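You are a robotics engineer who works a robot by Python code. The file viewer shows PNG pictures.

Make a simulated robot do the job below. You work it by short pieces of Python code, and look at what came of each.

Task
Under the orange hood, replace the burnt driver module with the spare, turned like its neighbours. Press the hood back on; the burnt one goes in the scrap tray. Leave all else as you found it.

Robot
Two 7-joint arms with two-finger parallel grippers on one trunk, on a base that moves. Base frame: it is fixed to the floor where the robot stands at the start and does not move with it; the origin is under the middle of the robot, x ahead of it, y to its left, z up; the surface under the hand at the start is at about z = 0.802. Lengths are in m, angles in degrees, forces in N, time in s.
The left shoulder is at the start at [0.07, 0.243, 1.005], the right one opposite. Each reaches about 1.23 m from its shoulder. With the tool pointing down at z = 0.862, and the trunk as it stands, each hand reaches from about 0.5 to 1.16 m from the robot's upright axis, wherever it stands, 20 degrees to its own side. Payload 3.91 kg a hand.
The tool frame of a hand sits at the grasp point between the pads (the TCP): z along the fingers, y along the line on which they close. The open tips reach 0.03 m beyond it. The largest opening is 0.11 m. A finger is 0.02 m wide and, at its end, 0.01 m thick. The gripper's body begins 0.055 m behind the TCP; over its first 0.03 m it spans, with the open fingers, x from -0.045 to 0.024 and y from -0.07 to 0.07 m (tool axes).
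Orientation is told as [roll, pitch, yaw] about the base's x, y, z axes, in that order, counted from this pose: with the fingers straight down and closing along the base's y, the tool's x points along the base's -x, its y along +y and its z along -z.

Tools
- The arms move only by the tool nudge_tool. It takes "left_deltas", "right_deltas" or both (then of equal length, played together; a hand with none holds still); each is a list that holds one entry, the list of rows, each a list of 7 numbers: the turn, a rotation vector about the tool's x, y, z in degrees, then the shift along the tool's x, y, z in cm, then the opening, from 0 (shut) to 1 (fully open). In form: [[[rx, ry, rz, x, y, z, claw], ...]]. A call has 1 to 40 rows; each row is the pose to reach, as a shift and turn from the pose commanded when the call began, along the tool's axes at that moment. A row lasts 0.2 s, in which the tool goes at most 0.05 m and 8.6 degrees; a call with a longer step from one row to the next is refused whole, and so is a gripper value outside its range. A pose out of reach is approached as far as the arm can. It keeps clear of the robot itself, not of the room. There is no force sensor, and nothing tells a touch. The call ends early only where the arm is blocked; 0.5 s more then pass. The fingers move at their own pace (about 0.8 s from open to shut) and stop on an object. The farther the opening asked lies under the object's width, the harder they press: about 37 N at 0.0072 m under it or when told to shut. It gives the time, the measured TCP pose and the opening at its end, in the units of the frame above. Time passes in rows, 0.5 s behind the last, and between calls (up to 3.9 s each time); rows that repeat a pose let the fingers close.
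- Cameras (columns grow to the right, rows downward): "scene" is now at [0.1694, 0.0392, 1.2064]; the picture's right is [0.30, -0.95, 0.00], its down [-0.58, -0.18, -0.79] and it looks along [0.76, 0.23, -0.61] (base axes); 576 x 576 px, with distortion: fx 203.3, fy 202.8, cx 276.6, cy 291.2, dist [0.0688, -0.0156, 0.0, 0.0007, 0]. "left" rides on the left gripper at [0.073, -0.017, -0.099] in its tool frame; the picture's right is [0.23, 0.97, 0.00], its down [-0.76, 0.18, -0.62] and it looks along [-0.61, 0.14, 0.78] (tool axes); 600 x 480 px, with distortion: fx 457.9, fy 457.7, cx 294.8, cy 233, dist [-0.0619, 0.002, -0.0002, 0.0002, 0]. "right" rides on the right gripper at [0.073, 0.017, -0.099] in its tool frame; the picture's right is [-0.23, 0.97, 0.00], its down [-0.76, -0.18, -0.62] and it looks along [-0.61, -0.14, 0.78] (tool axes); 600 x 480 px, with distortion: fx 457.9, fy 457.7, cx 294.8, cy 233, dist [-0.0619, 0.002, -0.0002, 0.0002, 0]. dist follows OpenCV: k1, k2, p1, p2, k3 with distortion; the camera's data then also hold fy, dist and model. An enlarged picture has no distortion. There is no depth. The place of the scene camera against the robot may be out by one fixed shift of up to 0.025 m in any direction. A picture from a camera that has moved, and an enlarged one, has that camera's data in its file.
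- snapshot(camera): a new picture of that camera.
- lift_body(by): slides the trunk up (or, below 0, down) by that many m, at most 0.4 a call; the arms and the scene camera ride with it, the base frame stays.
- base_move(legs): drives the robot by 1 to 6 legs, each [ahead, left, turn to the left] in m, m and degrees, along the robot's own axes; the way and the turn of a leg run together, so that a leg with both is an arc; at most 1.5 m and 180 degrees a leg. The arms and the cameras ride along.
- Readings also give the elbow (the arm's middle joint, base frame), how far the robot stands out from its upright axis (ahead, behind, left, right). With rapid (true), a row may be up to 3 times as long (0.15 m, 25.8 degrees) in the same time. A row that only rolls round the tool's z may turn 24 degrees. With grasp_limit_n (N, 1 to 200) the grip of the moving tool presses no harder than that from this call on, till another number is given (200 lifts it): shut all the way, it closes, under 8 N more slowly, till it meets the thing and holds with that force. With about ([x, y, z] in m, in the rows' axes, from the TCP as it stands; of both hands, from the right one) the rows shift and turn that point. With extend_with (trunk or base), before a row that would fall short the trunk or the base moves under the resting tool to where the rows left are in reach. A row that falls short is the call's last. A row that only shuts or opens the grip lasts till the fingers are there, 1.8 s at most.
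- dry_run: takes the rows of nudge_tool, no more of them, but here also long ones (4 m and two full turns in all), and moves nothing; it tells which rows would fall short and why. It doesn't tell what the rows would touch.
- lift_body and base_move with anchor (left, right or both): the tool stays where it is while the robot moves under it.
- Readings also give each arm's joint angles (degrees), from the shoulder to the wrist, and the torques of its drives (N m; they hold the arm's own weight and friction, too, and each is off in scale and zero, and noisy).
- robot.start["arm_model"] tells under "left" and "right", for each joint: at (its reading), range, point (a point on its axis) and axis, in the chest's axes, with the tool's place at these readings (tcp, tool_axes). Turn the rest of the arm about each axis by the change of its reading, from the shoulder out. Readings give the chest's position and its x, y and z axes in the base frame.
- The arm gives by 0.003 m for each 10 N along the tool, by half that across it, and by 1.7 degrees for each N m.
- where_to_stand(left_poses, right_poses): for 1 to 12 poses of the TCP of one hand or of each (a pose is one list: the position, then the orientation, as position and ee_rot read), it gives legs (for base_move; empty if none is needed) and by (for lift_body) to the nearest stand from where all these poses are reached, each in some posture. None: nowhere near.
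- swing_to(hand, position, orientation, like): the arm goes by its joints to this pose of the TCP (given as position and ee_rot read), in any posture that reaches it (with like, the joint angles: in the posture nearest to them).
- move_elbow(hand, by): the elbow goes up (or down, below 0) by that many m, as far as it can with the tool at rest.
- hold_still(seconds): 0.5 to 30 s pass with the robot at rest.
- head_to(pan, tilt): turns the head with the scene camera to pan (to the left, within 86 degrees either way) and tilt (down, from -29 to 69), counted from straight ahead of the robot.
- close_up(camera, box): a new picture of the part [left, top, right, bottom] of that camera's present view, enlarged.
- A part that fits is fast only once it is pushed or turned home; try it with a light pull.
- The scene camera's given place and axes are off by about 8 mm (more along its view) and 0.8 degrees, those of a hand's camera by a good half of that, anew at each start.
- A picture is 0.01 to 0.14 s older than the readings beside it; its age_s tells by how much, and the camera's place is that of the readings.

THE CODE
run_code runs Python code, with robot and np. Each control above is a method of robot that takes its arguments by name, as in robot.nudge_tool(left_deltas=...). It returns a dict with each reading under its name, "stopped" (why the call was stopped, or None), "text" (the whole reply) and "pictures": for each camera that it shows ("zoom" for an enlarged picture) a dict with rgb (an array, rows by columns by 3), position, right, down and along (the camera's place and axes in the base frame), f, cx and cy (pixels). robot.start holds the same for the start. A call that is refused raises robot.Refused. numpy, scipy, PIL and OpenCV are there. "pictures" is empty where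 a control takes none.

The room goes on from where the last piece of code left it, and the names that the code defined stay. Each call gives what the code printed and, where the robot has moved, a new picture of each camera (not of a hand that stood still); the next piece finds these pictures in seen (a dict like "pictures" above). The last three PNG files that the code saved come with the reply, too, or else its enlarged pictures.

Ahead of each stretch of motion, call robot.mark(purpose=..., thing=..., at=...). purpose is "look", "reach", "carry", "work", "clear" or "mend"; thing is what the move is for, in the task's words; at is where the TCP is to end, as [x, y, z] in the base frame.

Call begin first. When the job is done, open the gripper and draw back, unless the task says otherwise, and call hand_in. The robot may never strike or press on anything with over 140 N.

Request:
begin()

```text
The code runs in /workdir/runs/start0.
t: 0.0
left_position: [0.5171, 0.5886, 1.0684]
left_ee_rot: [0.1, 0.0, 0.0]
left_opening: 0.1101
left_joint angles: [10.9, 94.2, 17.1, 116.4, 106.8, -112.6, 30.0]
left_joint torques: [15.96, 38.57, 12.68, 0.05, -0.3, -0.36, 0.79]
left_elbow: [0.0965, 0.7826, 1.0634]
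right_position: [0.6391, 0.0587, 1.0152]
right_ee_rot: [-0.1, -0.1, 0.1]
right_opening: 0.1101
right_joint angles: [86.7, 19.7, -63.0, 108.9, 95.3, -115.2, 89.5]
right_joint torques: [55.98, -1.19, 23.64, 1.11, -0.3, 0.86, 0.03]
right_elbow: [0.5892, -0.3944, 0.9904]
trunk travel left (down, up): [-0.45, 0.49]
robot x, y, heading: [-0.001, -0.0006, 0.1]
stands out: [0.7, 0.27, 0.869, 0.476]
chest position: [0.0077, 0.0047, 1.0038]
chest axes: [[1.0, 0.0, -0.0076], [0.0, 1.0, -0.0041], [0.0076, 0.0041, 1.0]]
head pan, tilt: [17.3, 36.9]
at 0 s; pictures: scene, right, left
```

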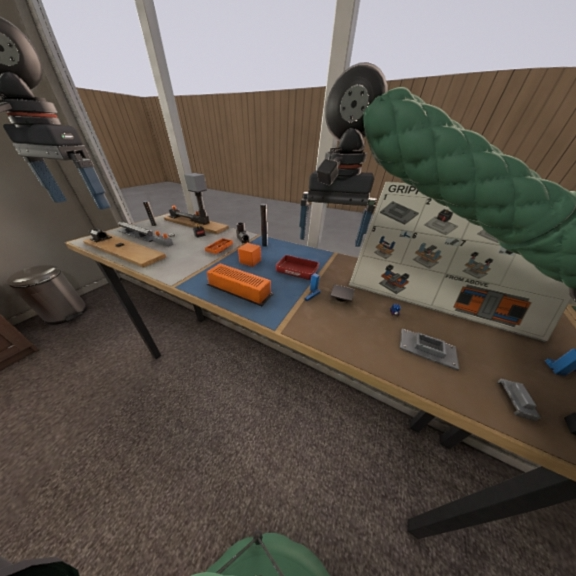

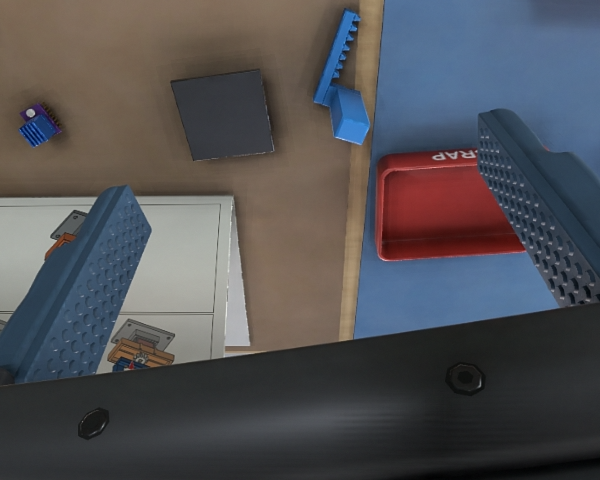

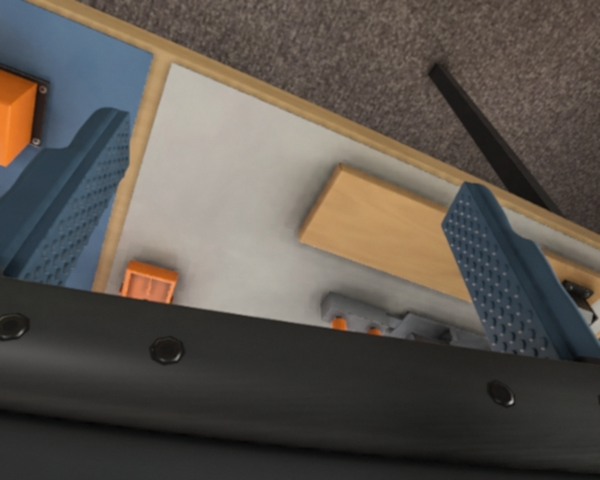

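```python
import numpy as np, cv2
from PIL import Image
print(robot.start.keys())
print(robot.start['arm_model'])
for k,v in robot.start['pictures'].items():
    print(k,{a:b for a,b in v.items() if a!='rgb'})
r=robot.close_up(camera='scene',box=[190,190,340,340])
print(r['text'])
z=r['pictures']['zoom'];print({a:b for a,b in z.items() if a!='rgb'}, z['rgb'].shape)
r2=robot.close_up(camera='scene',box=[200,245,290,320])
r3=robot.close_up(camera='scene',box=[195,215,285,280])
```

```text
dict_keys(['stopped', 'text', 't', 'left_position', 'left_ee_rot', 'left_opening', 'left_joint angles', 'left_joint torques', 'left_elbow', 'right_position', 'right_ee_rot', 'right_opening', 'right_joint angles', 'right_joint torques', 'right_elbow', 'trunk travel left (down, up)', 'robot x, y, heading', 'stands out', 'chest position', 'chest axes', 'head pan, tilt', 'pictures', 'arm_model'])
{'left': {'at': [10.93, 94.21, 17.13, 116.43, 106.78, -112.64, 29.98], 'range': [[-66.0, 170.0], [-23.0, 147.0], [-147.0, 147.0], [2.0, 144.0], [-164.0, 164.0], [-115.0, 115.0], [-172.0, 172.0]], 'point': [[0.0623, 0.1518, 0.0018], [0.0623, 0.2384, 0.0022], [0.06, 0.4001, 0.0145], [0.0871, 0.7767, 0.061], [0.2279, 0.7352, 0.1341], [0.4973, 0.5774, 0.2673], [0.4981, 0.5779, 0.2123]], 'axis': [[0.0, -1.0, -0.0041], [0.9804, -0.0008, 0.197], [0.0145, -0.997, -0.076], [0.4765, 0.0737, -0.8761], [-0.7937, 0.4648, -0.3925], [-0.4997, -0.866, -0.0151], [-0.0147, -0.0089, 0.9999]], 'slides': [False, False, False, False, False, False, False], 'tcp': [0.5001, 0.5791, 0.0774], 'tool_axes': [[-0.9999, 0.0002, -0.0147], [0.0, 1.0, 0.0089], [0.0147, 0.0089, -0.9999]]}, 'right': {'at': [86.72, 19.75, -63.03, 108.92, 95.3, -115.24, 89.55], 'range': [[-66.0, 170.0], [-23.0, 147.0], [-147.0, 147.0], [2.0, 144.0], [-164.0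, 164.0], [-115.0, 115.0], [-172.0, 172.0]], 'point': [[0.0623, -0.16, 0.0006], [0.0623, -0.2466, 0.0002], [0.2148, -0.3014, -0.0076], [0.5827, -0.3981, -0.0094], [0.6197, -0.256, 0.0635], [0.62, 0.05, 0.2105], [0.6208, 0.0504, 0.1555]], 'axis': [[0.0, -1.0, -0.0041], [-0.0495, 0.0041, -0.9988], [0.94, -0.3376, -0.048], [-0.1089, -0.4306, 0.896], [0.0009, 0.9013, 0.4332], [0.9999, -0.008, 0.0146], [0.0147, 0.0074, -0.9999]], 'slides': [False, False, False, False, False, False, False], 'tcp': [0.6228, 0.0514, 0.0206], 'tool_axes': [[-0.9999, 0.0001, -0.0147], [-0.0001, 1.0, 0.0074], [0.0147, 0.0074, -0.9999]]}}
scene {'position': array([0.1694, 0.0392, 1.2064]), 'right': array([ 0.2968, -0.9549,  0.0016]), 'down': array([-0.5791, -0.1813, -0.7948]), 'along': array([ 0.7593,  0.2349, -0.6069]), 'f': 203.3, 'cx': 276.6, 'cy': 291.2, 'fy': 202.8, 'dist': array([ 0.0688, -0.0156,  0.    ,  0.0007,  0.    ]), 'model': 'radial', 'age_s': 0.076}
right {'position': array([0.5651, 0.0767, 1.1143]), 'right': array([ 0.2273,  0.9738, -0.0024]), 'down': array([ 0.762 , -0.1763,  0.6232]), 'along': array([ 0.6064, -0.1434, -0.7821]), 'f': 457.9, 'cx': 294.8, 'cy': 233.0, 'fy': 457.7, 'dist': array([-0.0619,  0.002 , -0.0002,  0.0002,  0.    ]), 'model': 'radial', 'age_s': 0.099}
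left {'position': array([0.4431, 0.5723, 1.1668]), 'right': array([-0.2282,  0.9736,  0.0019]), 'down': array([0.7614, 0.1772, 0.6236]), 'along': array([ 0.6068,  0.1438, -0.7817]), 'f': 457.9, 'cx': 294.8, 'cy': 233.0, 'fy': 457.7, 'dist': array([-0.0619,  0.002 , -0.0002,  0.0002,  0.    ]), 'model': 'radial', 'age_s': 0.078}
3.88 times; it has an f, cx and cy of its own
{'position': array([0.1694, 0.0392, 1.2064]), 'right': array([ 0.2968, -0.9549,  0.0016]), 'down': array([-0.5791, -0.1813, -0.7948]), 'along': array([ 0.7593,  0.2349, -0.6069]), 'f': 787.8, 'cx': 331.9, 'cy': 387.1, 'age_s': 0.076} (576, 576, 3)
at 0 s; pictures: 002_zoom.png, 003_zoom.png, 004_zoom.png
```

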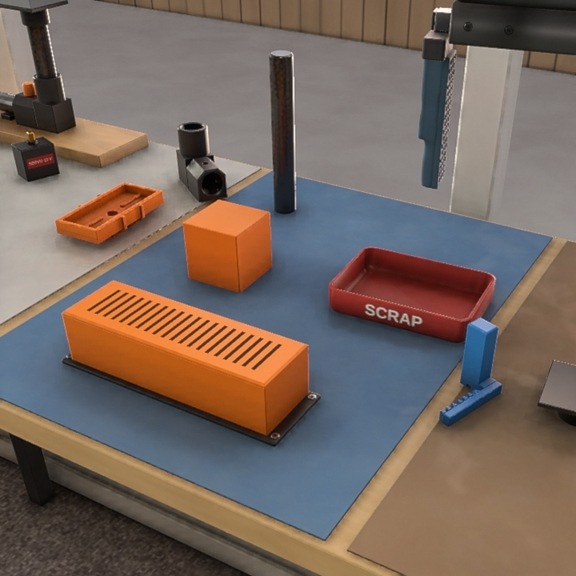

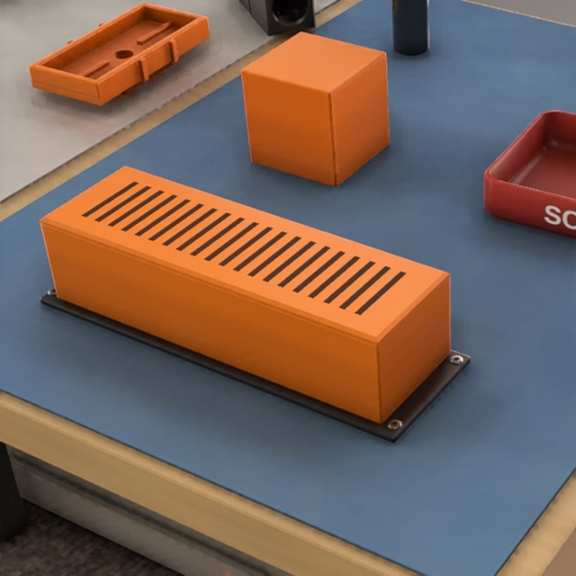

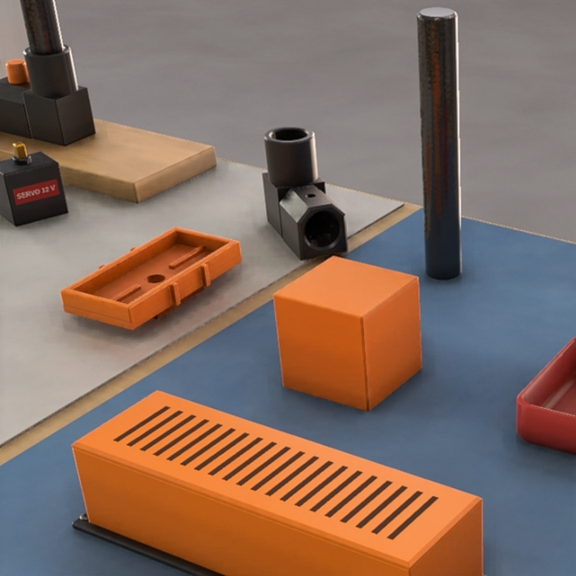

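```python
r=robot.close_up(camera='scene',box=[345,180,576,411])
r2=robot.close_up(camera='scene',box=[372,286,420,334])
r3=robot.close_up(camera='right',box=[0,80,100,160])
zs=r2['pictures']['zoom'];zr=r3['pictures']['zoom']
for z in (zs,zr):print({a:b for a,b in z.items() if a!='rgb'}, z['rgb'].shape)
```

```text
{'position': array([0.1694, 0.0392, 1.2064]), 'right': array([ 0.2968, -0.9549,  0.0016]), 'down': array([-0.5791, -0.1813, -0.7948]), 'along': array([ 0.7593,  0.2349, -0.6069]), 'f': 2473.7, 'cx': -1129.7, 'cy': 62.5, 'age_s': 0.076} (576, 576, 3)
{'position': array([0.5651, 0.0767, 1.1143]), 'right': array([ 0.2273,  0.9738, -0.0024]), 'down': array([ 0.762 , -0.1763,  0.6232]), 'along': array([ 0.6064, -0.1434, -0.7821]), 'f': 2545.1, 'cx': 1697.4, 'cy': 885.1, 'age_s': 0.099} (479, 600, 3)
at 0 s; pictures: 005_zoom.png, 006_zoom.png, 007_zoom.png
```

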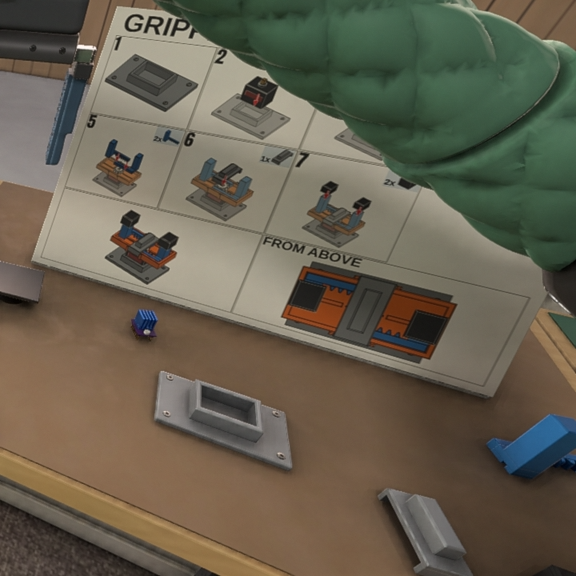

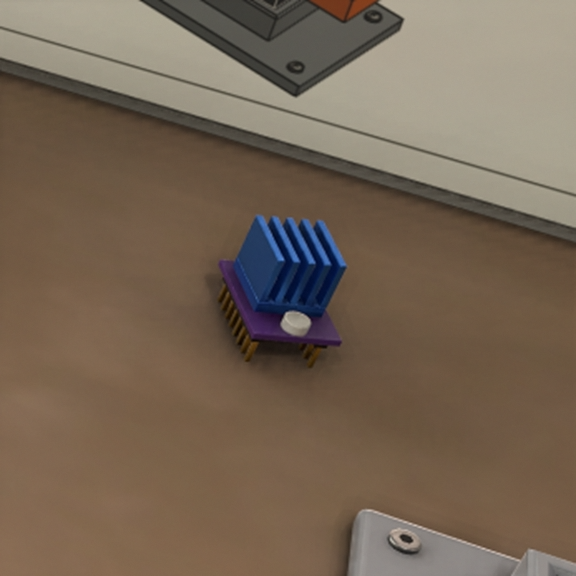

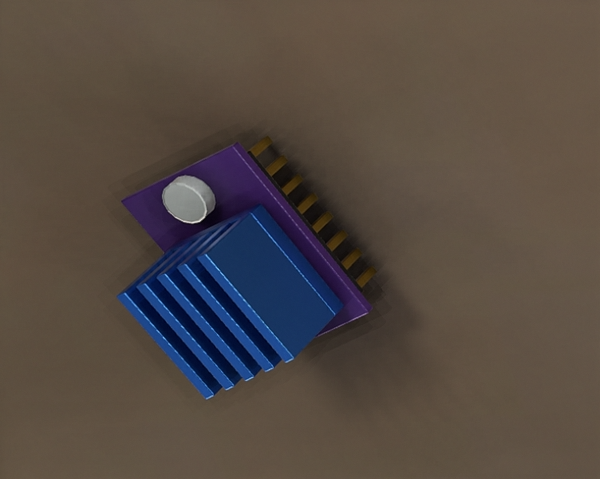

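```python
from scipy.spatial.transform import Rotation as Rot
def ray(c,u,v):
    if 'dist' in c and c['dist'] is not None:
        K=np.array([[c['f'],0,c['cx']],[0,c.get('fy',c['f']),c['cy']],[0,0,1]])
        p=cv2.undistortPointsIter(np.array([[[u,v]]],float),K,np.array(c['dist'],float),None,None,(3,100,1e-9))[0,0]
    else:
        p=[(u-c['cx'])/c['f'],(v-c['cy'])/c['f']]
    d=np.array(c['right'])*p[0]+np.array(c['down'])*p[1]+np.array(c['along'])
    return np.array(c['position']),d/np.linalg.norm(d)
def onz(c,u,v,z):
    o,d=ray(c,u,v); return o+d*(z-o[2])/d[2]
def proj(c,P):
    P=np.atleast_2d(P)-np.array(c['position'])
    X=np.c_[P@c['right'],P@c['down'],P@c['along']]
    K=np.array([[c['f'],0,c['cx']],[0,c.get('fy',c['f']),c['cy']],[0,0,1]])
    D=np.array(c['dist'],float) if 'dist' in c else np.zeros(5)
    return cv2.projectPoints(X,np.zeros(3),np.zeros(3),K,D)[0][:,0]
def tri(*obs):
    A=np.zeros((3,3));b=np.zeros(3);R=[]
    for c,u,v in obs:
        o,d=ray(c,u,v);M=np.eye(3)-np.outer(d,d);A+=M;b+=M@o;R.append((M,o))
    p=np.linalg.solve(A,b)
    return p,[np.linalg.norm(M@(p-o)) for M,o in R]
np.set_printoptions(precision=4,suppress=True)
S=robot.start['pictures']
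zh=robot.close_up(camera='scene',box=[200,245,290,320])['pictures']['zoom']
zo=robot.close_up(camera='scene',box=[190,190,340,340])['pictures']['zoom']
print('plate',[onz(zh,*p,0.806) for p in [(41,299),(394,435),(470,356)]])
print('hood bottom',[onz(zh,*p,0.806) for p in [(58,298),(380,423),(451,350)]])
for h in (0.85,0.855,0.86,0.865):
    print('hood top',h,[onz(zh,*p,h) for p in [(40,220),(377,342),(450,272),(126,166)]])
print('cube',[onz(zh,*p,0.803) for p in [(252,163),(336,185),(389,146)]])
print('tray',[onz(zo,*p,0.825) for p in [(329,287),(466,324),(497,277),(366,246)]])
print('spare pot',tri((zs,296,320),(zr,185,201)))
print('spare corners',tri((zs,252,336),(zr,237,143)),tri((zs,340,341),(zr,122,201)),tri((zs,220,262),(zr,369,311)))
print('left cam plate',[onz(S['left'],*p,0.806) for p in [(49,82),(42,148)]])
print('right cam tray',[onz(S['right'],*p,0.825) for p in [(377,157),(377,261)]])
```

```text
plate [array([0.6367, 0.4309, 0.806 ]), array([0.5908, 0.2156, 0.806 ]), array([0.6577, 0.2004, 0.806 ])]
hood bottom [array([0.6401, 0.4229, 0.806 ]), array([0.5968, 0.2248, 0.806 ]), array([0.6595, 0.211 , 0.806 ])]
hood top 0.85 [array([0.6459, 0.4271, 0.85  ]), array([0.6013, 0.2256, 0.85  ]), array([0.6639, 0.2122, 0.85  ]), array([0.7082, 0.4132, 0.85  ])]
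hood top 0.855 [array([0.6393, 0.4216, 0.855 ]), array([0.5952, 0.223 , 0.855 ]), array([0.657 , 0.2098, 0.855 ]), array([0.7006, 0.4079, 0.855 ])]
hood top 0.86 [array([0.6326, 0.4162, 0.86  ]), array([0.5892, 0.2204, 0.86  ]), array([0.65  , 0.2074, 0.86  ]), array([0.6931, 0.4027, 0.86  ])]
hood top 0.865 [array([0.6259, 0.4107, 0.865 ]), array([0.5831, 0.2178, 0.865 ]), array([0.6431, 0.2049, 0.865 ]), array([0.6855, 0.3974, 0.865 ])]
cube [array([0.8059, 0.3901, 0.803 ]), array([0.7967, 0.3303, 0.803 ]), array([0.8515, 0.3169, 0.803 ])]
tray [array([0.7965, 0.2363, 0.825 ]), array([0.7708, 0.1002, 0.825 ]), array([0.864 , 0.0855, 0.825 ]), array([0.8886, 0.2248, 0.825 ])]
spare pot (array([ 0.65  , -0.1405,  0.8208]), [np.float64(0.006956384596375927), np.float64(0.006956384596375994)])
spare corners (array([ 0.6456, -0.132 ,  0.8177]), [np.float64(0.006840053373020172), np.float64(0.006840053373020024)]) (array([ 0.6491, -0.1504,  0.8178]), [np.float64(0.0070149790951862), np.float64(0.00701497909518619)]) (array([ 0.669 , -0.1276,  0.8187]), [np.float64(0.006794709646459693), np.float64(0.00679470964645971)])
left cam plate [array([0.6155, 0.408 , 0.806 ]), array([0.6798, 0.3964, 0.806 ])]
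right cam tray [array([0.7349, 0.0967, 0.825 ]), array([0.8348, 0.0849, 0.825 ])]
at 0 s; pictures: 008_zoom.png, 009_zoom.png
```

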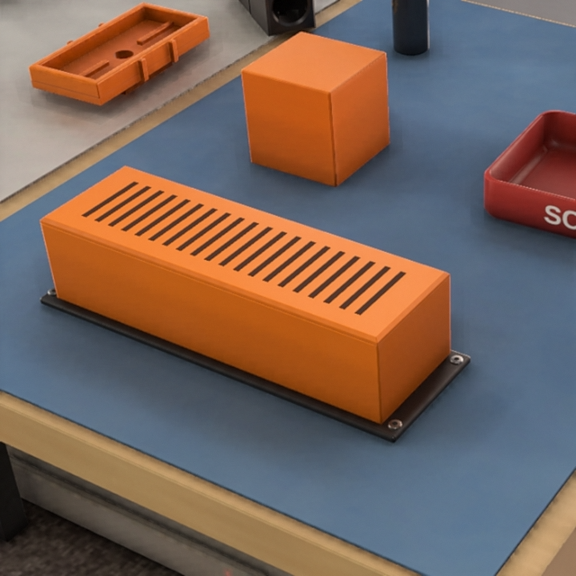

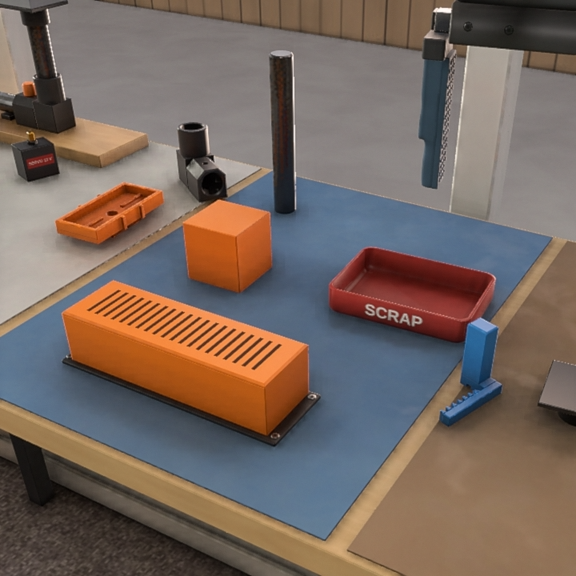

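```python
from scipy.spatial.transform import Slerp
from scipy.interpolate import PchipInterpolator
R0=np.diag([-1.,1,-1])
def RR(rpy): return Rot.from_euler('xyz',rpy,degrees=True).as_matrix()@R0
def RPY(R): return Rot.from_matrix(R@R0.T).as_euler('xyz',degrees=True)
last=dict(robot.start)
cmd={h:[np.array(last[h+'_position'],float),RR(last[h+'_ee_rot']),1.0] for h in('left','right')}
def meas(h,r=None):
    r=r or last
    return np.array(r[h+'_position'],float),RR(r[h+'_ee_rot'])
def plan(h,wps,v=0.035,w=6.5,n=None,smooth=0.12):
    # wps: list of (pos, rpy or None, claw or None); returns list of absolute poses on a rounded, eased path
    P=[cmd[h][0]];Rs=[cmd[h][1]];C=[cmd[h][2]]
    for p,rpy,c in wps:
        P.append(np.array(p,float));Rs.append(Rs[-1] if rpy is None else (RR(rpy) if np.ndim(rpy)==1 else rpy));C.append(C[-1] if c is None else c)
    rv=[Rot.from_matrix(Rs[0].T@R).as_rotvec(degrees=True) for R in Rs]
    X=np.c_[np.array(P),np.array(rv),np.array(C)]
    seg=[max(np.linalg.norm(X[i+1,:3]-X[i,:3])/v,np.linalg.norm(X[i+1,3:6]-X[i,3:6])/w,0.3) for i in range(len(X)-1)]
    s=np.r_[0,np.cumsum(seg)];f=PchipInterpolator(s,X) if len(X)>2 else (lambda t:np.array([X[0]+(X[1]-X[0])*a/s[-1] for a in t]))
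    N=n or max(2,int(np.ceil(s[-1]*1.2)))
    while True:
        t=np.arange(1,N+1)/N
        a=0.2;vm=1/(1-a)
        u=np.where(t<a,0.5*vm*t**2/a,np.where(t>1-a,1-0.5*vm*(1-t)**2/a,vm*(t-a/2)))
        Y=f(u*s[-1]);D=np.diff(np.r_[X[:1],Y],axis=0)
        if np.linalg.norm(D[:,:3],axis=1).max()<0.048 and np.linalg.norm(D[:,3:6],axis=1).max()<8.3:break
        N+=1
    return [(y[:3],Rs[0]@Rot.from_rotvec(y[3:6],degrees=True).as_matrix(),float(np.clip(y[6],0,1))) for y in Y]
def rows(h,poses):
    p0,Rc,_=cmd[h]
    return [[*map(float,Rot.from_matrix(Rc.T@R).as_rotvec(degrees=True)),*map(float,Rc.T@(p-p0)*100),float(c)] for p,R,c in poses]
def show(r,hs=('left','right')):
    print('t',r['t'],'stopped',r['stopped'])
    for h in hs:
        print(h,r[h+'_position'],r[h+'_ee_rot'],'open',r[h+'_opening'],'| cmd',cmd[h][0],RPY(cmd[h][1]).round(2),'| q',r[h+'_joint angles'],'tq',r[h+'_joint torques'],'elbow',r[h+'_elbow'])
    print('chest',r['chest position'],r['robot x, y, heading'])
def run(left=None,right=None,dry=False,**kw):
    global last
    d={}
    if left and right:
        N=max(len(left),len(right));left=left+[left[-1]]*(N-len(left));right=right+[right[-1]]*(N-len(right))
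    if left:d['left_deltas']=[rows('left',left)]
    if right:d['right_deltas']=[rows('right',right)]
    if dry:
        r=robot.dry_run(**d);print(r['text']);return r
    r=robot.nudge_tool(**d,**kw);last=r
    for h,ps in(('left',left),('right',right)):
        if ps:cmd[h]=[ps[-1][0].copy(),ps[-1][1].copy(),ps[-1][2]]
    show(r,[h for h,ps in(('left',left),('right',right)) if ps])
    if r['stopped']:print(r['text'])
    return r
for yaw in(79,-101):
    pl=plan('left',[([0.625,0.295,0.94],[0,0,yaw],1.0),([0.625,0.295,0.84],None,None)])
    print(len(pl));run(left=pl,dry=True)
```

```text
23
every row is in reach
29
every row is in reach
at 0 s; pictures: scene
```

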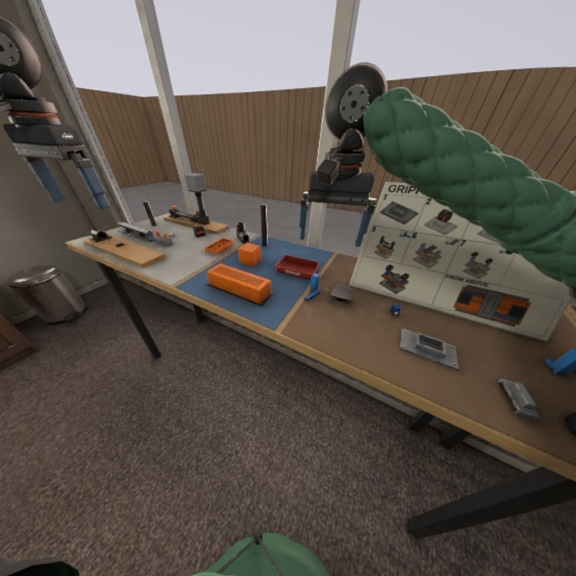

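```python
robot.mark(purpose='reach',thing='orange hood',at=[0.625,0.295,0.84])
r=run(left=plan('left',[([0.625,0.295,0.93],[0,0,79],1.0)]))
```

```text
t 4.0 stopped None
left [0.6223, 0.2941, 0.9326] [-0.2, -0.1, 78.9] open 0.1101 | cmd [0.625 0.295 0.93 ] [ 0.  0. 79.] | q [-28.7, 135.1, 28.4, 123.7, 119.2, -62.9, 128.1] tq [29.89, 17.37, 10.21, -4.24, -0.32, -0.4, 0.77] elbow [0.2857, 0.6129, 1.334]
chest [0.0092, 0.0023, 1.0045] [-0.001, -0.0006, 0.1]
at 4 s; pictures: scene, left
```

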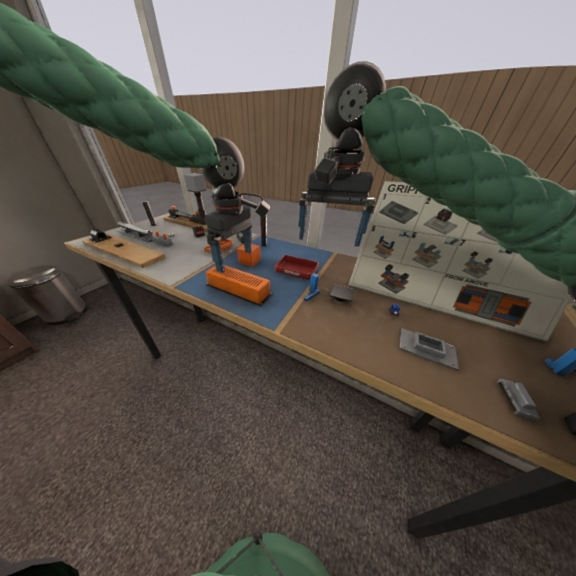

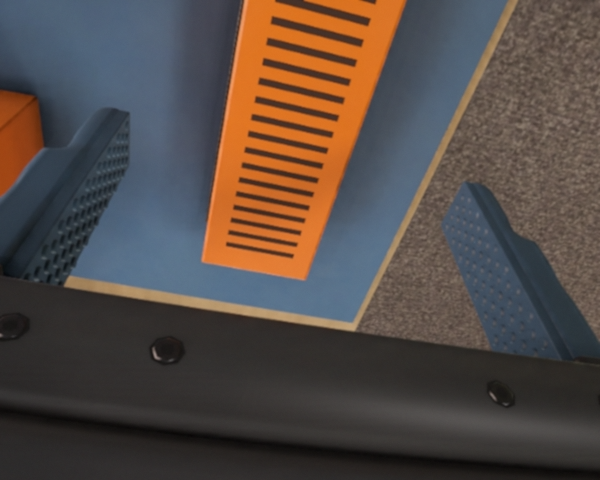

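```python
cl=seen['left'];L1=cl
print({a:b for a,b in cl.items() if a!='rgb'})
im=cl['rgb'].astype(int)
m=((im[...,0]-im[...,2])>120)&(im[...,0]>170)
m[:,:150]=False
Ls=[];Rs_=[]
for v in range(5,255,10):
    xs=np.where(m[v])[0]
    Ls.append((xs.min()-0.5,v));Rs_.append((xs.max()+0.5,v))
for h in(0.845,0.85,0.855):
    A=np.array([onz(cl,*p,h) for p in Ls]);B=np.array([onz(cl,*p,h) for p in Rs_])
    a=np.polyfit(A[:,1],A[:,0],1);b=np.polyfit(B[:,1],B[:,0],1)
    print(h,np.degrees(np.arctan([a[0],b[0]])),np.polyval(a,0.295),np.polyval(b,0.295),[onz(cl,*p,h) for p in[(202,262),(306,280)]])
z1=robot.close_up(camera='scene',box=[190,200,300,310])['pictures']['zoom']
print(proj(z1,meas('left')[0]))
z2=robot.close_up(camera='left',box=[150,0,450,300])['pictures']['zoom']
```

```text
{'position': array([0.6257, 0.2193, 1.0296]), 'right': array([-0.9994, -0.0356, -0.0034]), 'down': array([-0.03  ,  0.7804,  0.6245]), 'along': array([-0.0197,  0.6242, -0.781 ]), 'f': 457.9, 'cx': 294.8, 'cy': 233.0, 'fy': 457.7, 'dist': array([-0.0619,  0.002 , -0.0002,  0.0002,  0.    ]), 'model': 'radial', 'age_s': 0.073}
0.845 [11.8414 11.9376] 0.6515874127600693 0.5926291622968382 [array([0.6709, 0.389 , 0.845 ]), array([0.6135, 0.4005, 0.845 ])]
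0.85 [11.8414 11.9376] 0.6513161312368183 0.593958393999143 [array([0.6697, 0.3845, 0.85  ]), array([0.6139, 0.3955, 0.85  ])]
0.855 [11.8414 11.9376] 0.6510448497135667 0.5952876257014474 [array([0.6685, 0.3799, 0.855 ]), array([0.6142, 0.3906, 0.855 ])]
[[241.9055 305.4939]]
at 4 s; pictures: 015_zoom.png, 016_zoom.png
```

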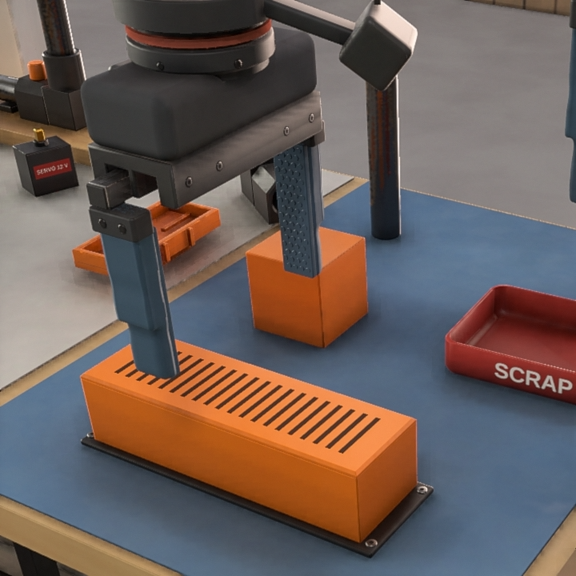

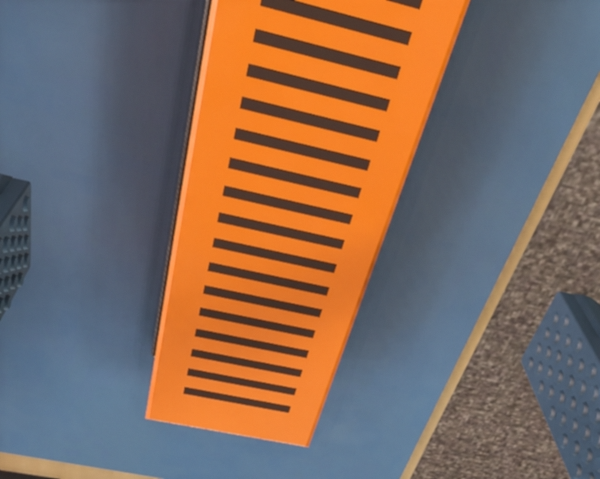

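```python
from scipy.optimize import least_squares
pL,RL=meas('left')
# fingertip corners (tool frame) seen in z1
obs=[]
def T(p,R,v):return p+R@np.array(v)
print(proj(z1,[T(pL,RL,v) for v in[(0.01,-0.055,0.03),(-0.01,-0.055,0.03),(0.01,0.055,0.03),(-0.01,0.065,0.03),(0.01,0.065,0.03)]]))
print(proj(cl,[T(pL,RL,v) for v in[(0.01,-0.055,0.03),(-0.01,-0.055,0.03),(0.01,0.055,0.03),(-0.01,0.055,0.03)]]))
pR,RRt=meas('right')
z3=robot.close_up(camera='scene',box=[290,170,386,266])['pictures']['zoom']
print(proj(z3,[T(pR,RRt,v) for v in[(0.01,-0.055,0.03),(-0.01,-0.055,0.03),(0.01,0.055,0.03),(-0.01,0.055,0.03)]]))
```

```text
[[320.1147 315.0035]
 [291.6827 307.0593]
 [198.6702 408.7126]
 [154.9807 407.9654]
 [185.9156 418.5544]]
[[123.092  102.4899]
 [122.7032 160.8622]
 [469.4206 175.7292]
 [443.7633 223.2036]]
[[360.7808 505.7675]
 [362.0996 483.1065]
 [ 76.203  469.1262]
 [ 85.8466 448.6924]]
at 4 s; pictures: 017_zoom.png
```

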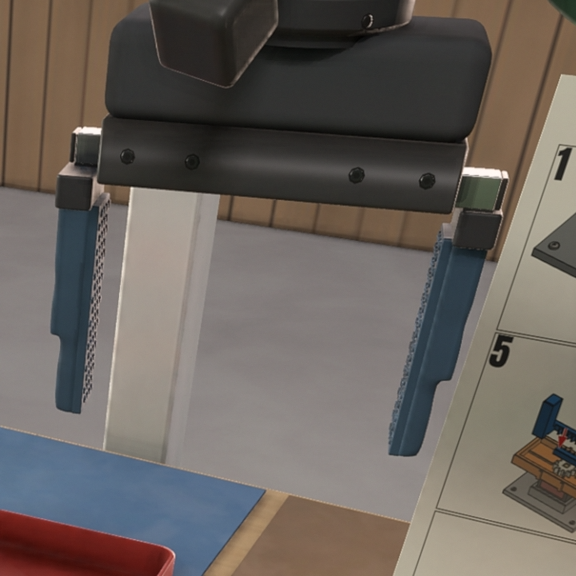

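```python
def adj(c,x):
    c=dict(c);Q=Rot.from_rotvec(x[3:6]).as_matrix()
    c['position']=np.array(c['position'])+x[:3]
    for k in('right','down','along'):c[k]=Q@np.array(c[k])
    return c
known=[(z1,T(pL,RL,(0.01,-0.055,0.03)),(313,277)),(z1,T(pL,RL,(-0.01,-0.055,0.03)),(285,269)),(z1,T(pL,RL,(0.01,0.055,0.03)),(179,374)),
(z3,T(pR,RRt,(0.01,0.055,0.03)),(80,412)),(z3,T(pR,RRt,(0.01,-0.055,0.03)),(389,453))]
shared=[((zs,296,320),(zr,185,201)),((zs,252,336),(zr,237,143)),((zs,340,341),(zr,122,201)),((zs,220,262),(zr,369,311)),
((zh,40,220),(cl,306,280)),((zh,126,166),(cl,202,262))]
def res(x):
    e=[]
    for c,P,uv in known:e+=list((proj(adj(c,x),P)[0]-uv)/c['f']*0.5/0.001)
    for (a,b) in shared:e.append(2*tri((adj(a[0],x),a[1],a[2]),b)[1][0]/0.002)
    e+=list(x[3:6]/0.014)+list(x[:3]/0.025)
    return e
so=least_squares(res,np.zeros(6)+1e-4);xs=so.x;print(xs[:3],np.degrees(xs[3:]),so.fun)
for a,b in shared:print(tri((adj(a[0],xs),a[1],a[2]),b))
c=adj(zh,xs)
print('plate',[onz(c,*p,0.806) for p in [(41,299),(394,435),(470,356)]])
print('hood bottom',[onz(c,*p,0.806) for p in [(58,298),(380,423),(451,350)]])
for h in (0.845,0.85,0.855):
    Q=np.array([onz(c,*p,h) for p in [(40,220),(377,342),(450,272),(126,166)]]);print('hood top',h,Q,Q.mean(0))
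c=adj(zo,xs)
print('tray',[onz(c,*p,0.825) for p in [(329,287),(466,324),(497,277),(366,246)]])
```

```text
[ 0.0155  0.0002 -0.0283] [-0.3836  0.0671  0.5486] [-0.4855  0.3941 -1.1948  0.2919  0.8208 -1.5306  1.0261  1.224  -1.2288
  0.4369  0.7419  0.6119  0.7869  0.8     0.154   0.5937 -0.4783  0.0836
  0.6839  0.6185  0.0079 -1.1322]
(array([ 0.6497, -0.1373,  0.8123]), [np.float64(0.0007418624699853542), np.float64(0.000741862469985462)])
(array([ 0.6454, -0.129 ,  0.8089]), [np.float64(0.0006119372783369531), np.float64(0.0006119372783368441)])
(array([ 0.6485, -0.1466,  0.81  ]), [np.float64(0.0007868571080651161), np.float64(0.0007868571080650433)])
(array([ 0.6696, -0.1253,  0.8087]), [np.float64(0.0008000052800432102), np.float64(0.0008000052800432135)])
(array([0.614 , 0.3938, 0.8516]), [np.float64(0.00015401993538185984), np.float64(0.00015401993538167888)])
(array([0.6689, 0.3809, 0.853 ]), [np.float64(0.000593730704495077), np.float64(0.0005937307044949548)])
plate [array([0.6118, 0.4022, 0.806 ]), array([0.5728, 0.2039, 0.806 ]), array([0.6349, 0.1904, 0.806 ])]
hood bottom [array([0.6151, 0.3949, 0.806 ]), array([0.5782, 0.2124, 0.806 ]), array([0.6364, 0.2002, 0.806 ])]
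hood top 0.845 [[0.6225 0.4007 0.845 ]
 [0.5845 0.2144 0.845 ]
 [0.6428 0.2025 0.845 ]
 [0.6803 0.3884 0.845 ]] [0.6325 0.3015 0.845 ]
hood top 0.85 [[0.6159 0.3953 0.85  ]
 [0.5785 0.2118 0.85  ]
 [0.636  0.2    0.85  ]
 [0.6729 0.3832 0.85  ]] [0.6258 0.2976 0.85  ]
hood top 0.855 [[0.6094 0.3898 0.855 ]
 [0.5725 0.2092 0.855 ]
 [0.6291 0.1976 0.855 ]
 [0.6654 0.3779 0.855 ]] [0.6191 0.2936 0.855 ]
tray [array([0.7601, 0.2241, 0.825 ]), array([0.7391, 0.0987, 0.825 ]), array([0.8252, 0.0859, 0.825 ]), array([0.845 , 0.2143, 0.825 ])]
at 4 s; pictures: none, as the robot has not moved
```

```python
def tgt(h,p): # commanded position that should give the measured position p
    return cmd[h][0]+np.array(p)-meas(h)[0]
def grip(h,c,n=1):return [(cmd[h][0].copy(),cmd[h][1].copy(),c)]*n
pl=plan('left',[(tgt('left',[0.6228,0.296,0.848]),[0,0,78.2],0.72)],v=0.02)
pl+= [(pl[-1][0],pl[-1][1],0.72),(pl[-1][0],pl[-1][1],0.0)]
r=run(left=pl)
hood_cmd=[cmd['left'][0].copy(),cmd['left'][1].copy()];hood_meas=meas('left')
zz=robot.close_up(camera='scene',box=[190,220,290,320])['pictures']['zoom'];z_hood0=zz
```

```text
t 6.5 stopped None
left [0.6239, 0.2968, 0.8462] [0.0, 0.1, 78.0] open 0.0576 | cmd [0.6255 0.2969 0.8454] [ 0.   0.  78.2] | q [-37.4, 133.4, 29.0, 125.0, 110.4, -58.5, 132.0] tq [31.88, 15.69, 10.82, -2.45, -0.33, -0.46, 0.77] elbow [0.3288, 0.6204, 1.2911]
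chest [0.0095, 0.0025, 1.0048] [-0.001, -0.0006, 0.1]
at 7 s; pictures: scene, left, 019_zoom.png
```

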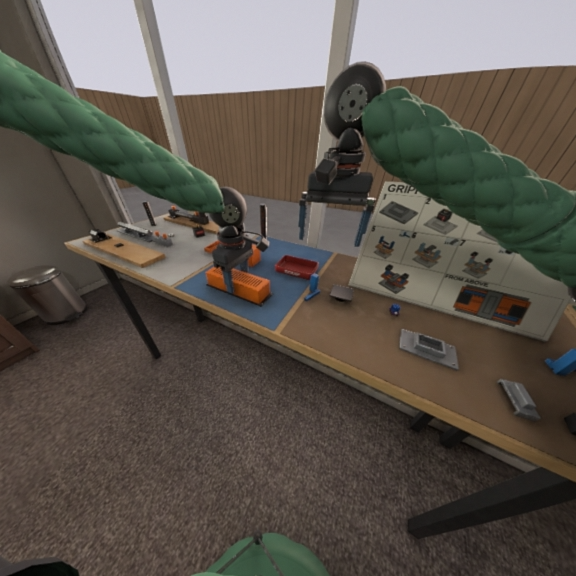

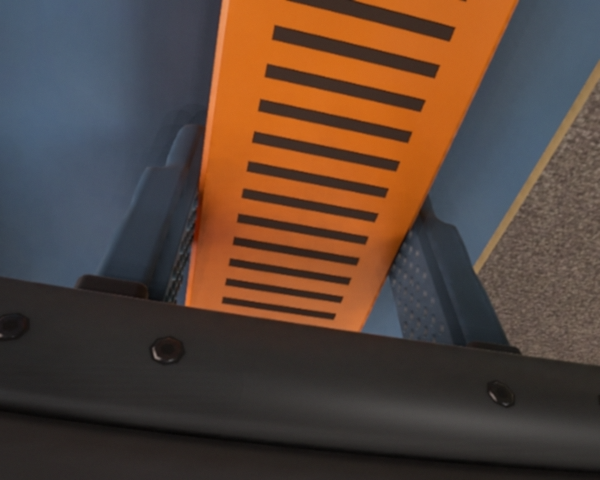

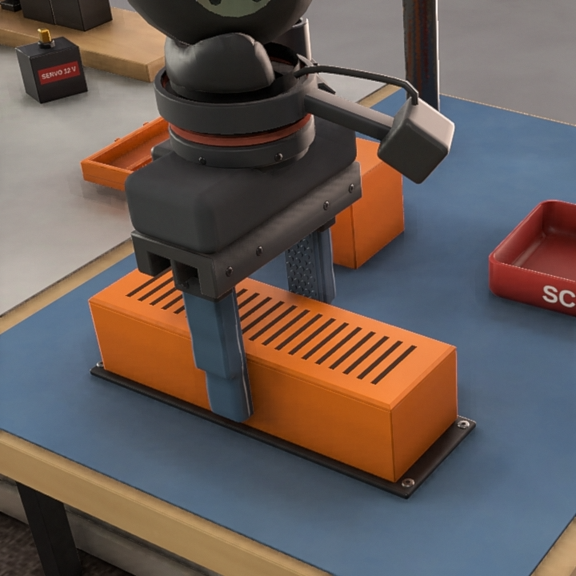

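```python
L_hood0=seen['left']
robot.mark(purpose='work',thing='orange hood',at=[0.624,0.297,0.916])
p=cmd['left'][0];R=cmd['left'][1]
pl=[(p+[0,0,d],R,0.0) for d in(0.002,0.005,0.009,0.014,0.021,0.031,0.044,0.057,0.066,0.07)]
r=run(left=pl)
zz=robot.close_up(camera='scene',box=[190,220,290,320])['pictures']['zoom']
zb=robot.close_up(camera='scene',box=[203,255,275,315])['pictures']['zoom']
```

```text
t 8.8 stopped None
left [0.6227, 0.2967, 0.916] [0.0, 0.1, 78.0] open 0.0576 | cmd [0.6255 0.2969 0.9154] [ 0.   0.  78.2] | q [-31.9, 132.3, 31.3, 123.9, 116.2, -64.7, 129.0] tq [29.99, 18.19, 11.08, -4.07, -0.3, -0.38, 0.8] elbow [0.2976, 0.6291, 1.3078]
chest [0.0092, 0.0026, 1.0045] [-0.001, -0.0006, 0.1]
at 9 s; pictures: scene, left, 022_zoom.png, 023_zoom.png
```

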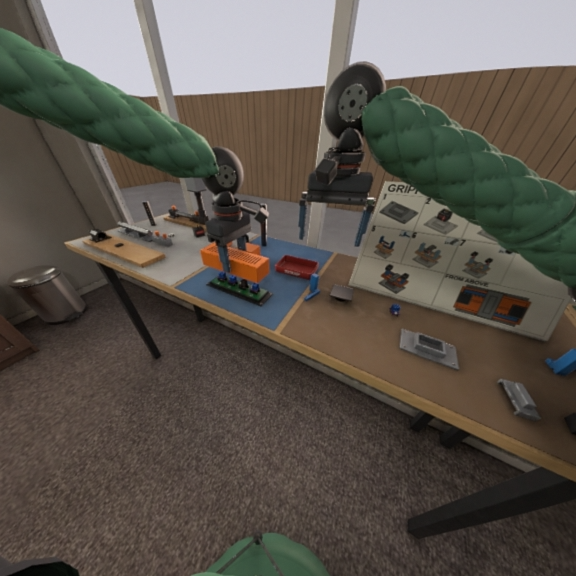

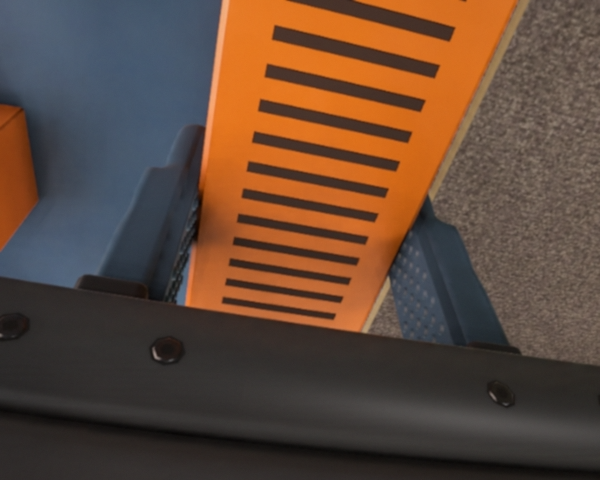

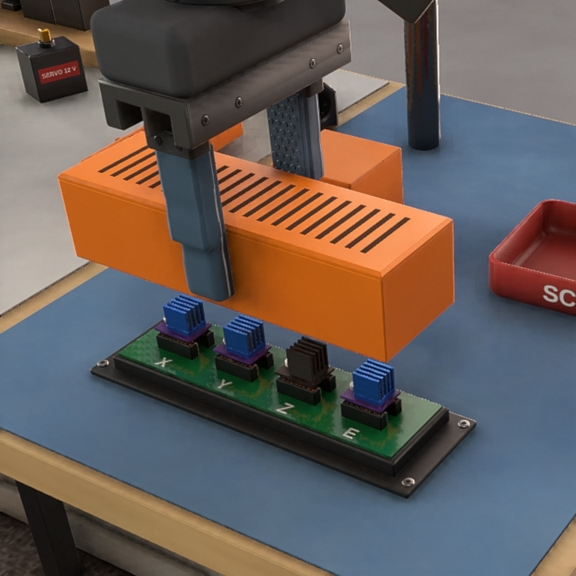

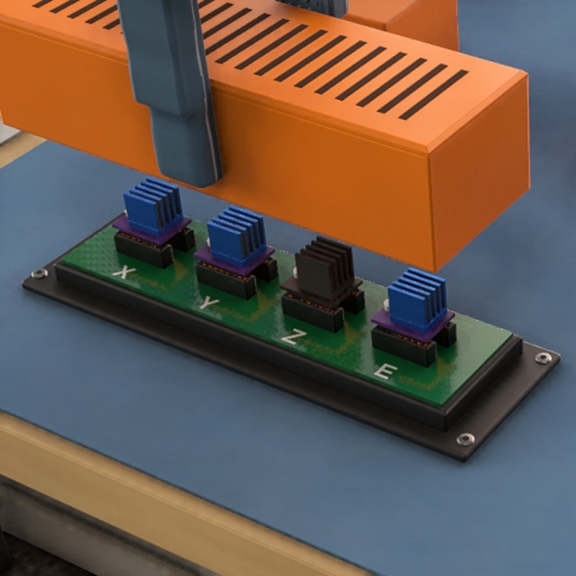

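```python
zm=robot.close_up(camera='scene',box=[230,276,266,304])['pictures']['zoom']
zp=robot.close_up(camera='scene',box=[330,170,490,330])['pictures']['zoom']
print({a:b for a,b in zm.items() if a!='rgb'},zm['rgb'].shape)
c=adj(zb,xs)
for nm,uv in dict(X=(152,187),Y=(236,215),Z=(326,247),E=(417,279)).items():
    print(nm,[onz(c,*uv,h) for h in(0.838,0.843)])
print('poster bottom',[onz(S['right'],*p,0.803) for p in[(233,195),(10,198)]])
```

```text
{'position': array([0.1712, 0.0373, 1.2064]), 'right': array([ 0.2967, -0.955 , -0.0003]), 'down': array([-0.5803, -0.1801, -0.7943]), 'along': array([ 0.7584,  0.2359, -0.6076]), 'f': 3182.8, 'cx': 734.6, 'cy': 306.5, 'age_s': 0.088} (576, 576, 3)
X [array([0.6456, 0.3596, 0.838 ]), array([0.6389, 0.3548, 0.843 ])]
Y [array([0.6382, 0.3198, 0.838 ]), array([0.6316, 0.3157, 0.843 ])]
Z [array([0.6294, 0.2787, 0.838 ]), array([0.6229, 0.2752, 0.843 ])]
E [array([0.6212, 0.2394, 0.838 ]), array([0.6148, 0.2365, 0.843 ])]
poster bottom [array([ 0.7564, -0.0205,  0.803 ]), array([ 0.7158, -0.2052,  0.803 ])]
at 9 s; pictures: 025_zoom.png, 026_zoom.png
```

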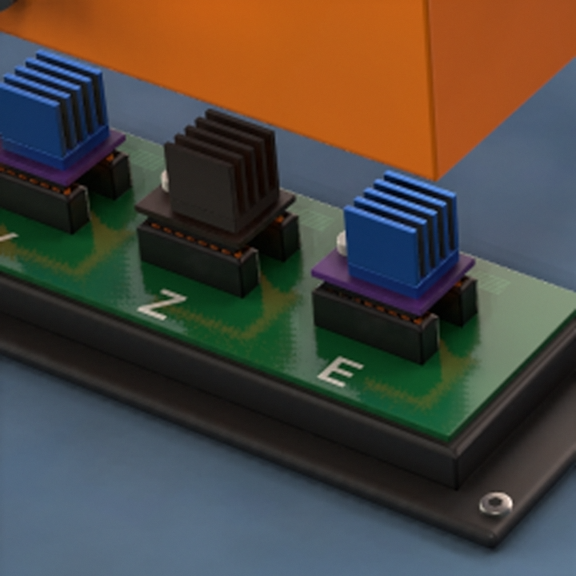

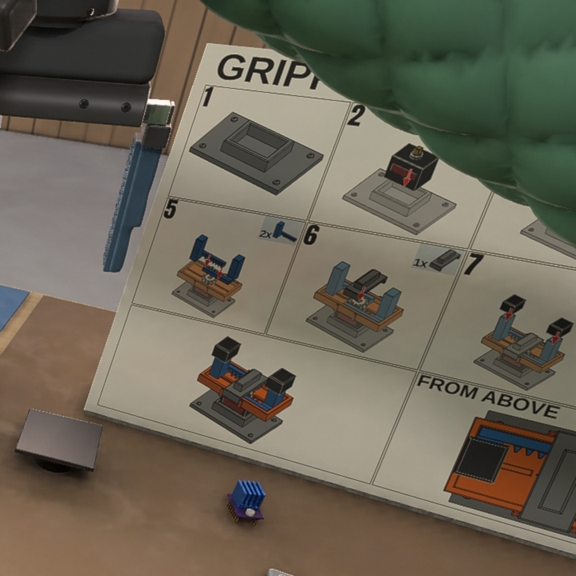

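```python
def seq(h,L):
    out=[];prev=[cmd[h][0],RPY(cmd[h][1])[2]]
    for p,y in L:
        k=int(np.ceil(abs(y-prev[1])/60)) or 1
        for i in range(1,k+1):
            out.append((prev[0]+(np.array(p)-prev[0])*i/k,RR([0,0,prev[1]+(y-prev[1])*i/k]),1.0))
        prev=[np.array(p),y]
    return out
run(left=seq('left',[([0.60,0.58,0.98],78)]),dry=True)
for y0,y1 in((-102,8.7),(78,188.7)):
    print(y0)
    run(right=seq('right',[([0.621,0.274,0.92],y0),([0.621,0.274,0.86],y0)]),left=seq('left',[([0.60,0.58,0.98],78)]),dry=True)
```

```text
every row is in reach
-102
every row is in reach
78
every row is in reach
at 9 s; pictures: scene
```

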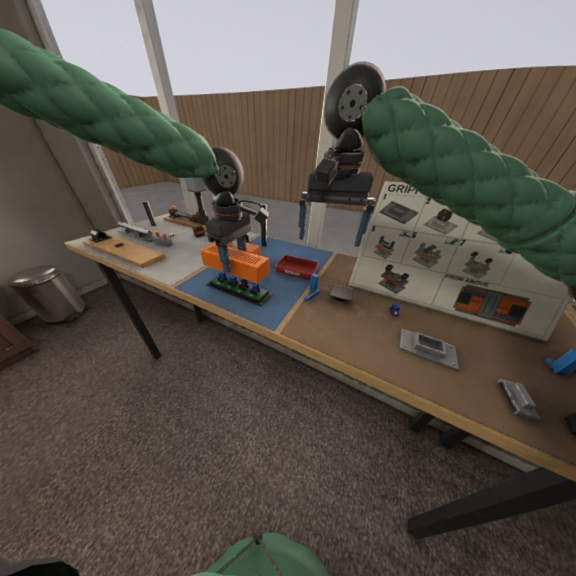

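```python
AM=robot.start['arm_model']
def fk(h,q,r=None):
    r=r or last;m=AM[h];Rm=np.eye(3);t=np.zeros(3);pts=[]
    for a,pt,ax,qq in zip(m['at'],m['point'],m['axis'],q):
        pt=np.array(pt);ax=np.array(ax)/np.linalg.norm(ax)
        pts.append(Rm@pt+t)
        Q=Rot.from_rotvec(ax*np.radians(qq-a)).as_matrix()
        t=Rm@(pt-Q@pt)+t;Rm=Rm@Q
    C=np.array(r['chest axes']).T;c0=np.array(r['chest position'])
    return c0+C@(Rm@np.array(m['tcp'])+t),C@Rm@np.array(m['tool_axes']).T,[c0+C@p for p in pts]
print(fk('left',last['left_joint angles'])[0],last['left_position'],fk('right',last['right_joint angles'])[0],last['right_position'])
def ik(h,p,R,ez,q0):
    def f(q):
        a,b,pts=fk(h,q)
        return np.r_[(a-p)*100,Rot.from_matrix(b@R.T).as_rotvec()*10,(pts[3][2]-ez)*10]
    s=least_squares(f,q0);return s.x.round(0),fk(h,s.x)[2][3],round(s.cost,4)
for p,y in(([0.621,0.274,0.86],-102),([0.659,-0.136,0.845],8.7),([0.79,0.155,0.86],-60)):
    q=np.array(last['right_joint angles'],float);q[6]=89-y-20
    for ez in(1.0,1.1,1.2,1.3,1.36):
        q,e,cst=ik('right',np.array(p),RR([0,0,y]),ez,q);print(p,y,ez,q,e,cst)
```

```text
[0.6154 0.2927 0.9232] [0.6227, 0.2967, 0.916] [0.6307 0.0559 1.0196] [0.639, 0.0589, 1.0152]
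[0.621, 0.274, 0.86] -102 1.0 [ 89.   2. -84.  95.  90. -96. 195.] [ 0.6132 -0.224   1.    ] 0.0
[0.621, 0.274, 0.86] -102 1.1 [101.   2. -96.  95. 100. -83. 194.] [ 0.6048 -0.2237  1.1   ] 0.0
[0.621, 0.274, 0.86] -102 1.2 [ 112.   -1. -108.   95.  112.  -71.  191.] [ 0.5754 -0.2013  1.2   ] 0.0
[0.621, 0.274, 0.86] -102 1.3 [ 126.   -7. -122.   95.  129.  -57.  182.] [ 0.5156 -0.1466  1.3   ] 0.0
[0.621, 0.274, 0.86] -102 1.36 [ 136.  -15. -133.   95.  149.  -48.  168.] [ 0.4457 -0.0776  1.36  ] 0.0
[0.659, -0.136, 0.845] 8.7 1.0 [ 89.  45. -85. 118.  91. -94.  64.] [ 0.4789 -0.6017  1.    ] 0.0
[0.659, -0.136, 0.845] 8.7 1.1 [ 105.   44. -104.  118.   98.  -82.   64.] [ 0.4727 -0.596   1.1   ] 0.0
[0.659, -0.136, 0.845] 8.7 1.2 [ 119.   40. -122.  118.  105.  -70.   61.] [ 0.4619 -0.5655  1.2   ] 0.0
[0.659, -0.136, 0.845] 8.7 1.3 [ 132.   31. -138.  118.  115.  -56.   56.] [ 0.4453 -0.5029  1.3   ] 0.0
[0.659, -0.136, 0.845] 8.7 1.36 [ 138.   23. -148.  118.  124.  -47.   49.] [ 0.4308 -0.4406  1.36  ] 0.0
[0.79, 0.155, 0.86] -60 1.0 [ 89.  11. -84.  84.  88. -96. 133.] [ 0.6097 -0.3092  1.    ] 0.0
[0.79, 0.155, 0.86] -60 1.1 [ 101.   10. -100.   84.  102.  -83.  132.] [ 0.6016 -0.306   1.1   ] 0.0
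[0.79, 0.155, 0.86] -60 1.2 [ 113.    6. -117.   84.  117.  -71.  127.] [ 0.5765 -0.2721  1.2   ] 0.0
[0.79, 0.155, 0.86] -60 1.3 [ 126.   -3. -137.   84.  141.  -57.  115.] [ 0.5225 -0.1862  1.3   ] 0.0
[0.79, 0.155, 0.86] -60 1.36 [ 137.  -21. -159.   84.  180.  -49.   89.] [ 0.4382 -0.0403  1.3482] 0.0071
at 9 s; pictures: none, as the robot has not moved
```

```python
c=adj(zp,xs)
def plane(c,a,b):
    o,d1=ray(c,*a);_,d2=ray(c,*b);n=np.cross(d1,d2);return o,n/np.linalg.norm(n)
def hit(c,u,v,pl):
    o,d=ray(c,u,v);return o+d*((pl[0]-o)@pl[1])/(d@pl[1])
pr=plane(S['right'],(233,196),(224,357))
A=hit(c,85,409,pr);B=hit(c,207,44,pr);print(A,B,np.degrees(np.arctan2(np.linalg.norm((B-A)[:2]),(B-A)[2])))
C=onz(c,560,549,A[2]);print(C,onz(c,85,412,0.803),onz(c,560,552,0.803))
n=np.cross(C-A,B-A);n/=np.linalg.norm(n);print(n)
post=(A,n)
# lean by right angle of the poster's corner
A2=onz(c,85,409,0.805);C2=onz(c,560,549,0.805);e=(C2-A2)/np.linalg.norm(C2-A2)
B2=hit(c,207,44,(A2,e));print(A2,B2,np.degrees(np.arctan2(np.linalg.norm((B2-A2)[:2]),(B2-A2)[2])))
# the hand camera's body, from the left hand pictures
print('cam centre px',proj(adj(z_hood0,xs),T(*hood_meas,(0.073,-0.017,-0.099))))
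cc=adj(z_hood0,xs);p,R=hood_meas
for uv in[(453,125),(430,183),(410,97),(378,160),(384,70)]:
    q=hit(cc,*uv,(T(p,R,(0,-0.017,0)),R[:,1]));print(uv,R.T@(q-p))
```

```text
[ 0.7572 -0.0208  0.8026] [ 0.8937 -0.0512  1.0664] 27.927795494863656
[ 0.6877 -0.3413  0.8026] [ 0.7521 -0.0209  0.803 ] [ 0.6838 -0.3397  0.803 ]
[-0.8634  0.1874  0.4684]
[ 0.7536 -0.0205  0.805 ] [ 0.897  -0.0516  1.0659] 29.354679363234933
cam centre px [[398.6585 171.0275]]
(453, 125) [ 0.1016 -0.017  -0.127 ]
(430, 183) [ 0.0892 -0.017  -0.0973]
(410, 97) [ 0.0807 -0.017  -0.1347]
(378, 160) [ 0.0622 -0.017  -0.1016]
(384, 70) [ 0.0681 -0.017  -0.1439]
at 9 s; pictures: none, as the robot has not moved
```

```python
robot.mark(purpose='reach',thing='burnt driver module (left hand holds the hood aside)',at=[0.621,0.274,0.866])
pl=plan('left',[([0.615,0.55,0.95],None,None)],v=0.03)
pr=plan('right',[([0.628,0.20,0.965],[0,0,55],0.55),([0.621,0.274,0.91],[0,0,78],0.4)])
pr=[tuple(cmd['right'])]*1+pr
print(len(pl),len(pr))
r=run(left=pl,right=pr)
```

```text
11 16
t 13.2 stopped None
left [0.6143, 0.5479, 0.9508] [0.0, 0.0, 78.0] open 0.0576 | cmd [0.615 0.55  0.95 ] [ 0.   0.  78.2] | q [-12.9, 110.1, 16.4, 113.9, 108.7, -84.2, 106.2] tq [22.76, 34.95, 14.05, -1.98, -0.36, -0.35, 0.84] elbow [0.1503, 0.7478, 1.1891]
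right [0.6198, 0.2738, 0.9107] [0.1, -0.1, 78.0] open 0.0441 | cmd [0.621 0.274 0.91 ] [ 0.  0. 78.] | q [94.0, 2.5, -82.8, 96.1, 94.5, -96.5, 16.0] tq [57.42, -0.17, 26.94, 0.56, -0.36, 0.83, -0.04] elbow [0.6096, -0.2292, 1.0466]
chest [0.0088, 0.006, 1.0025] [-0.001, -0.0006, 0.1]
at 13 s; pictures: scene, right, left
```

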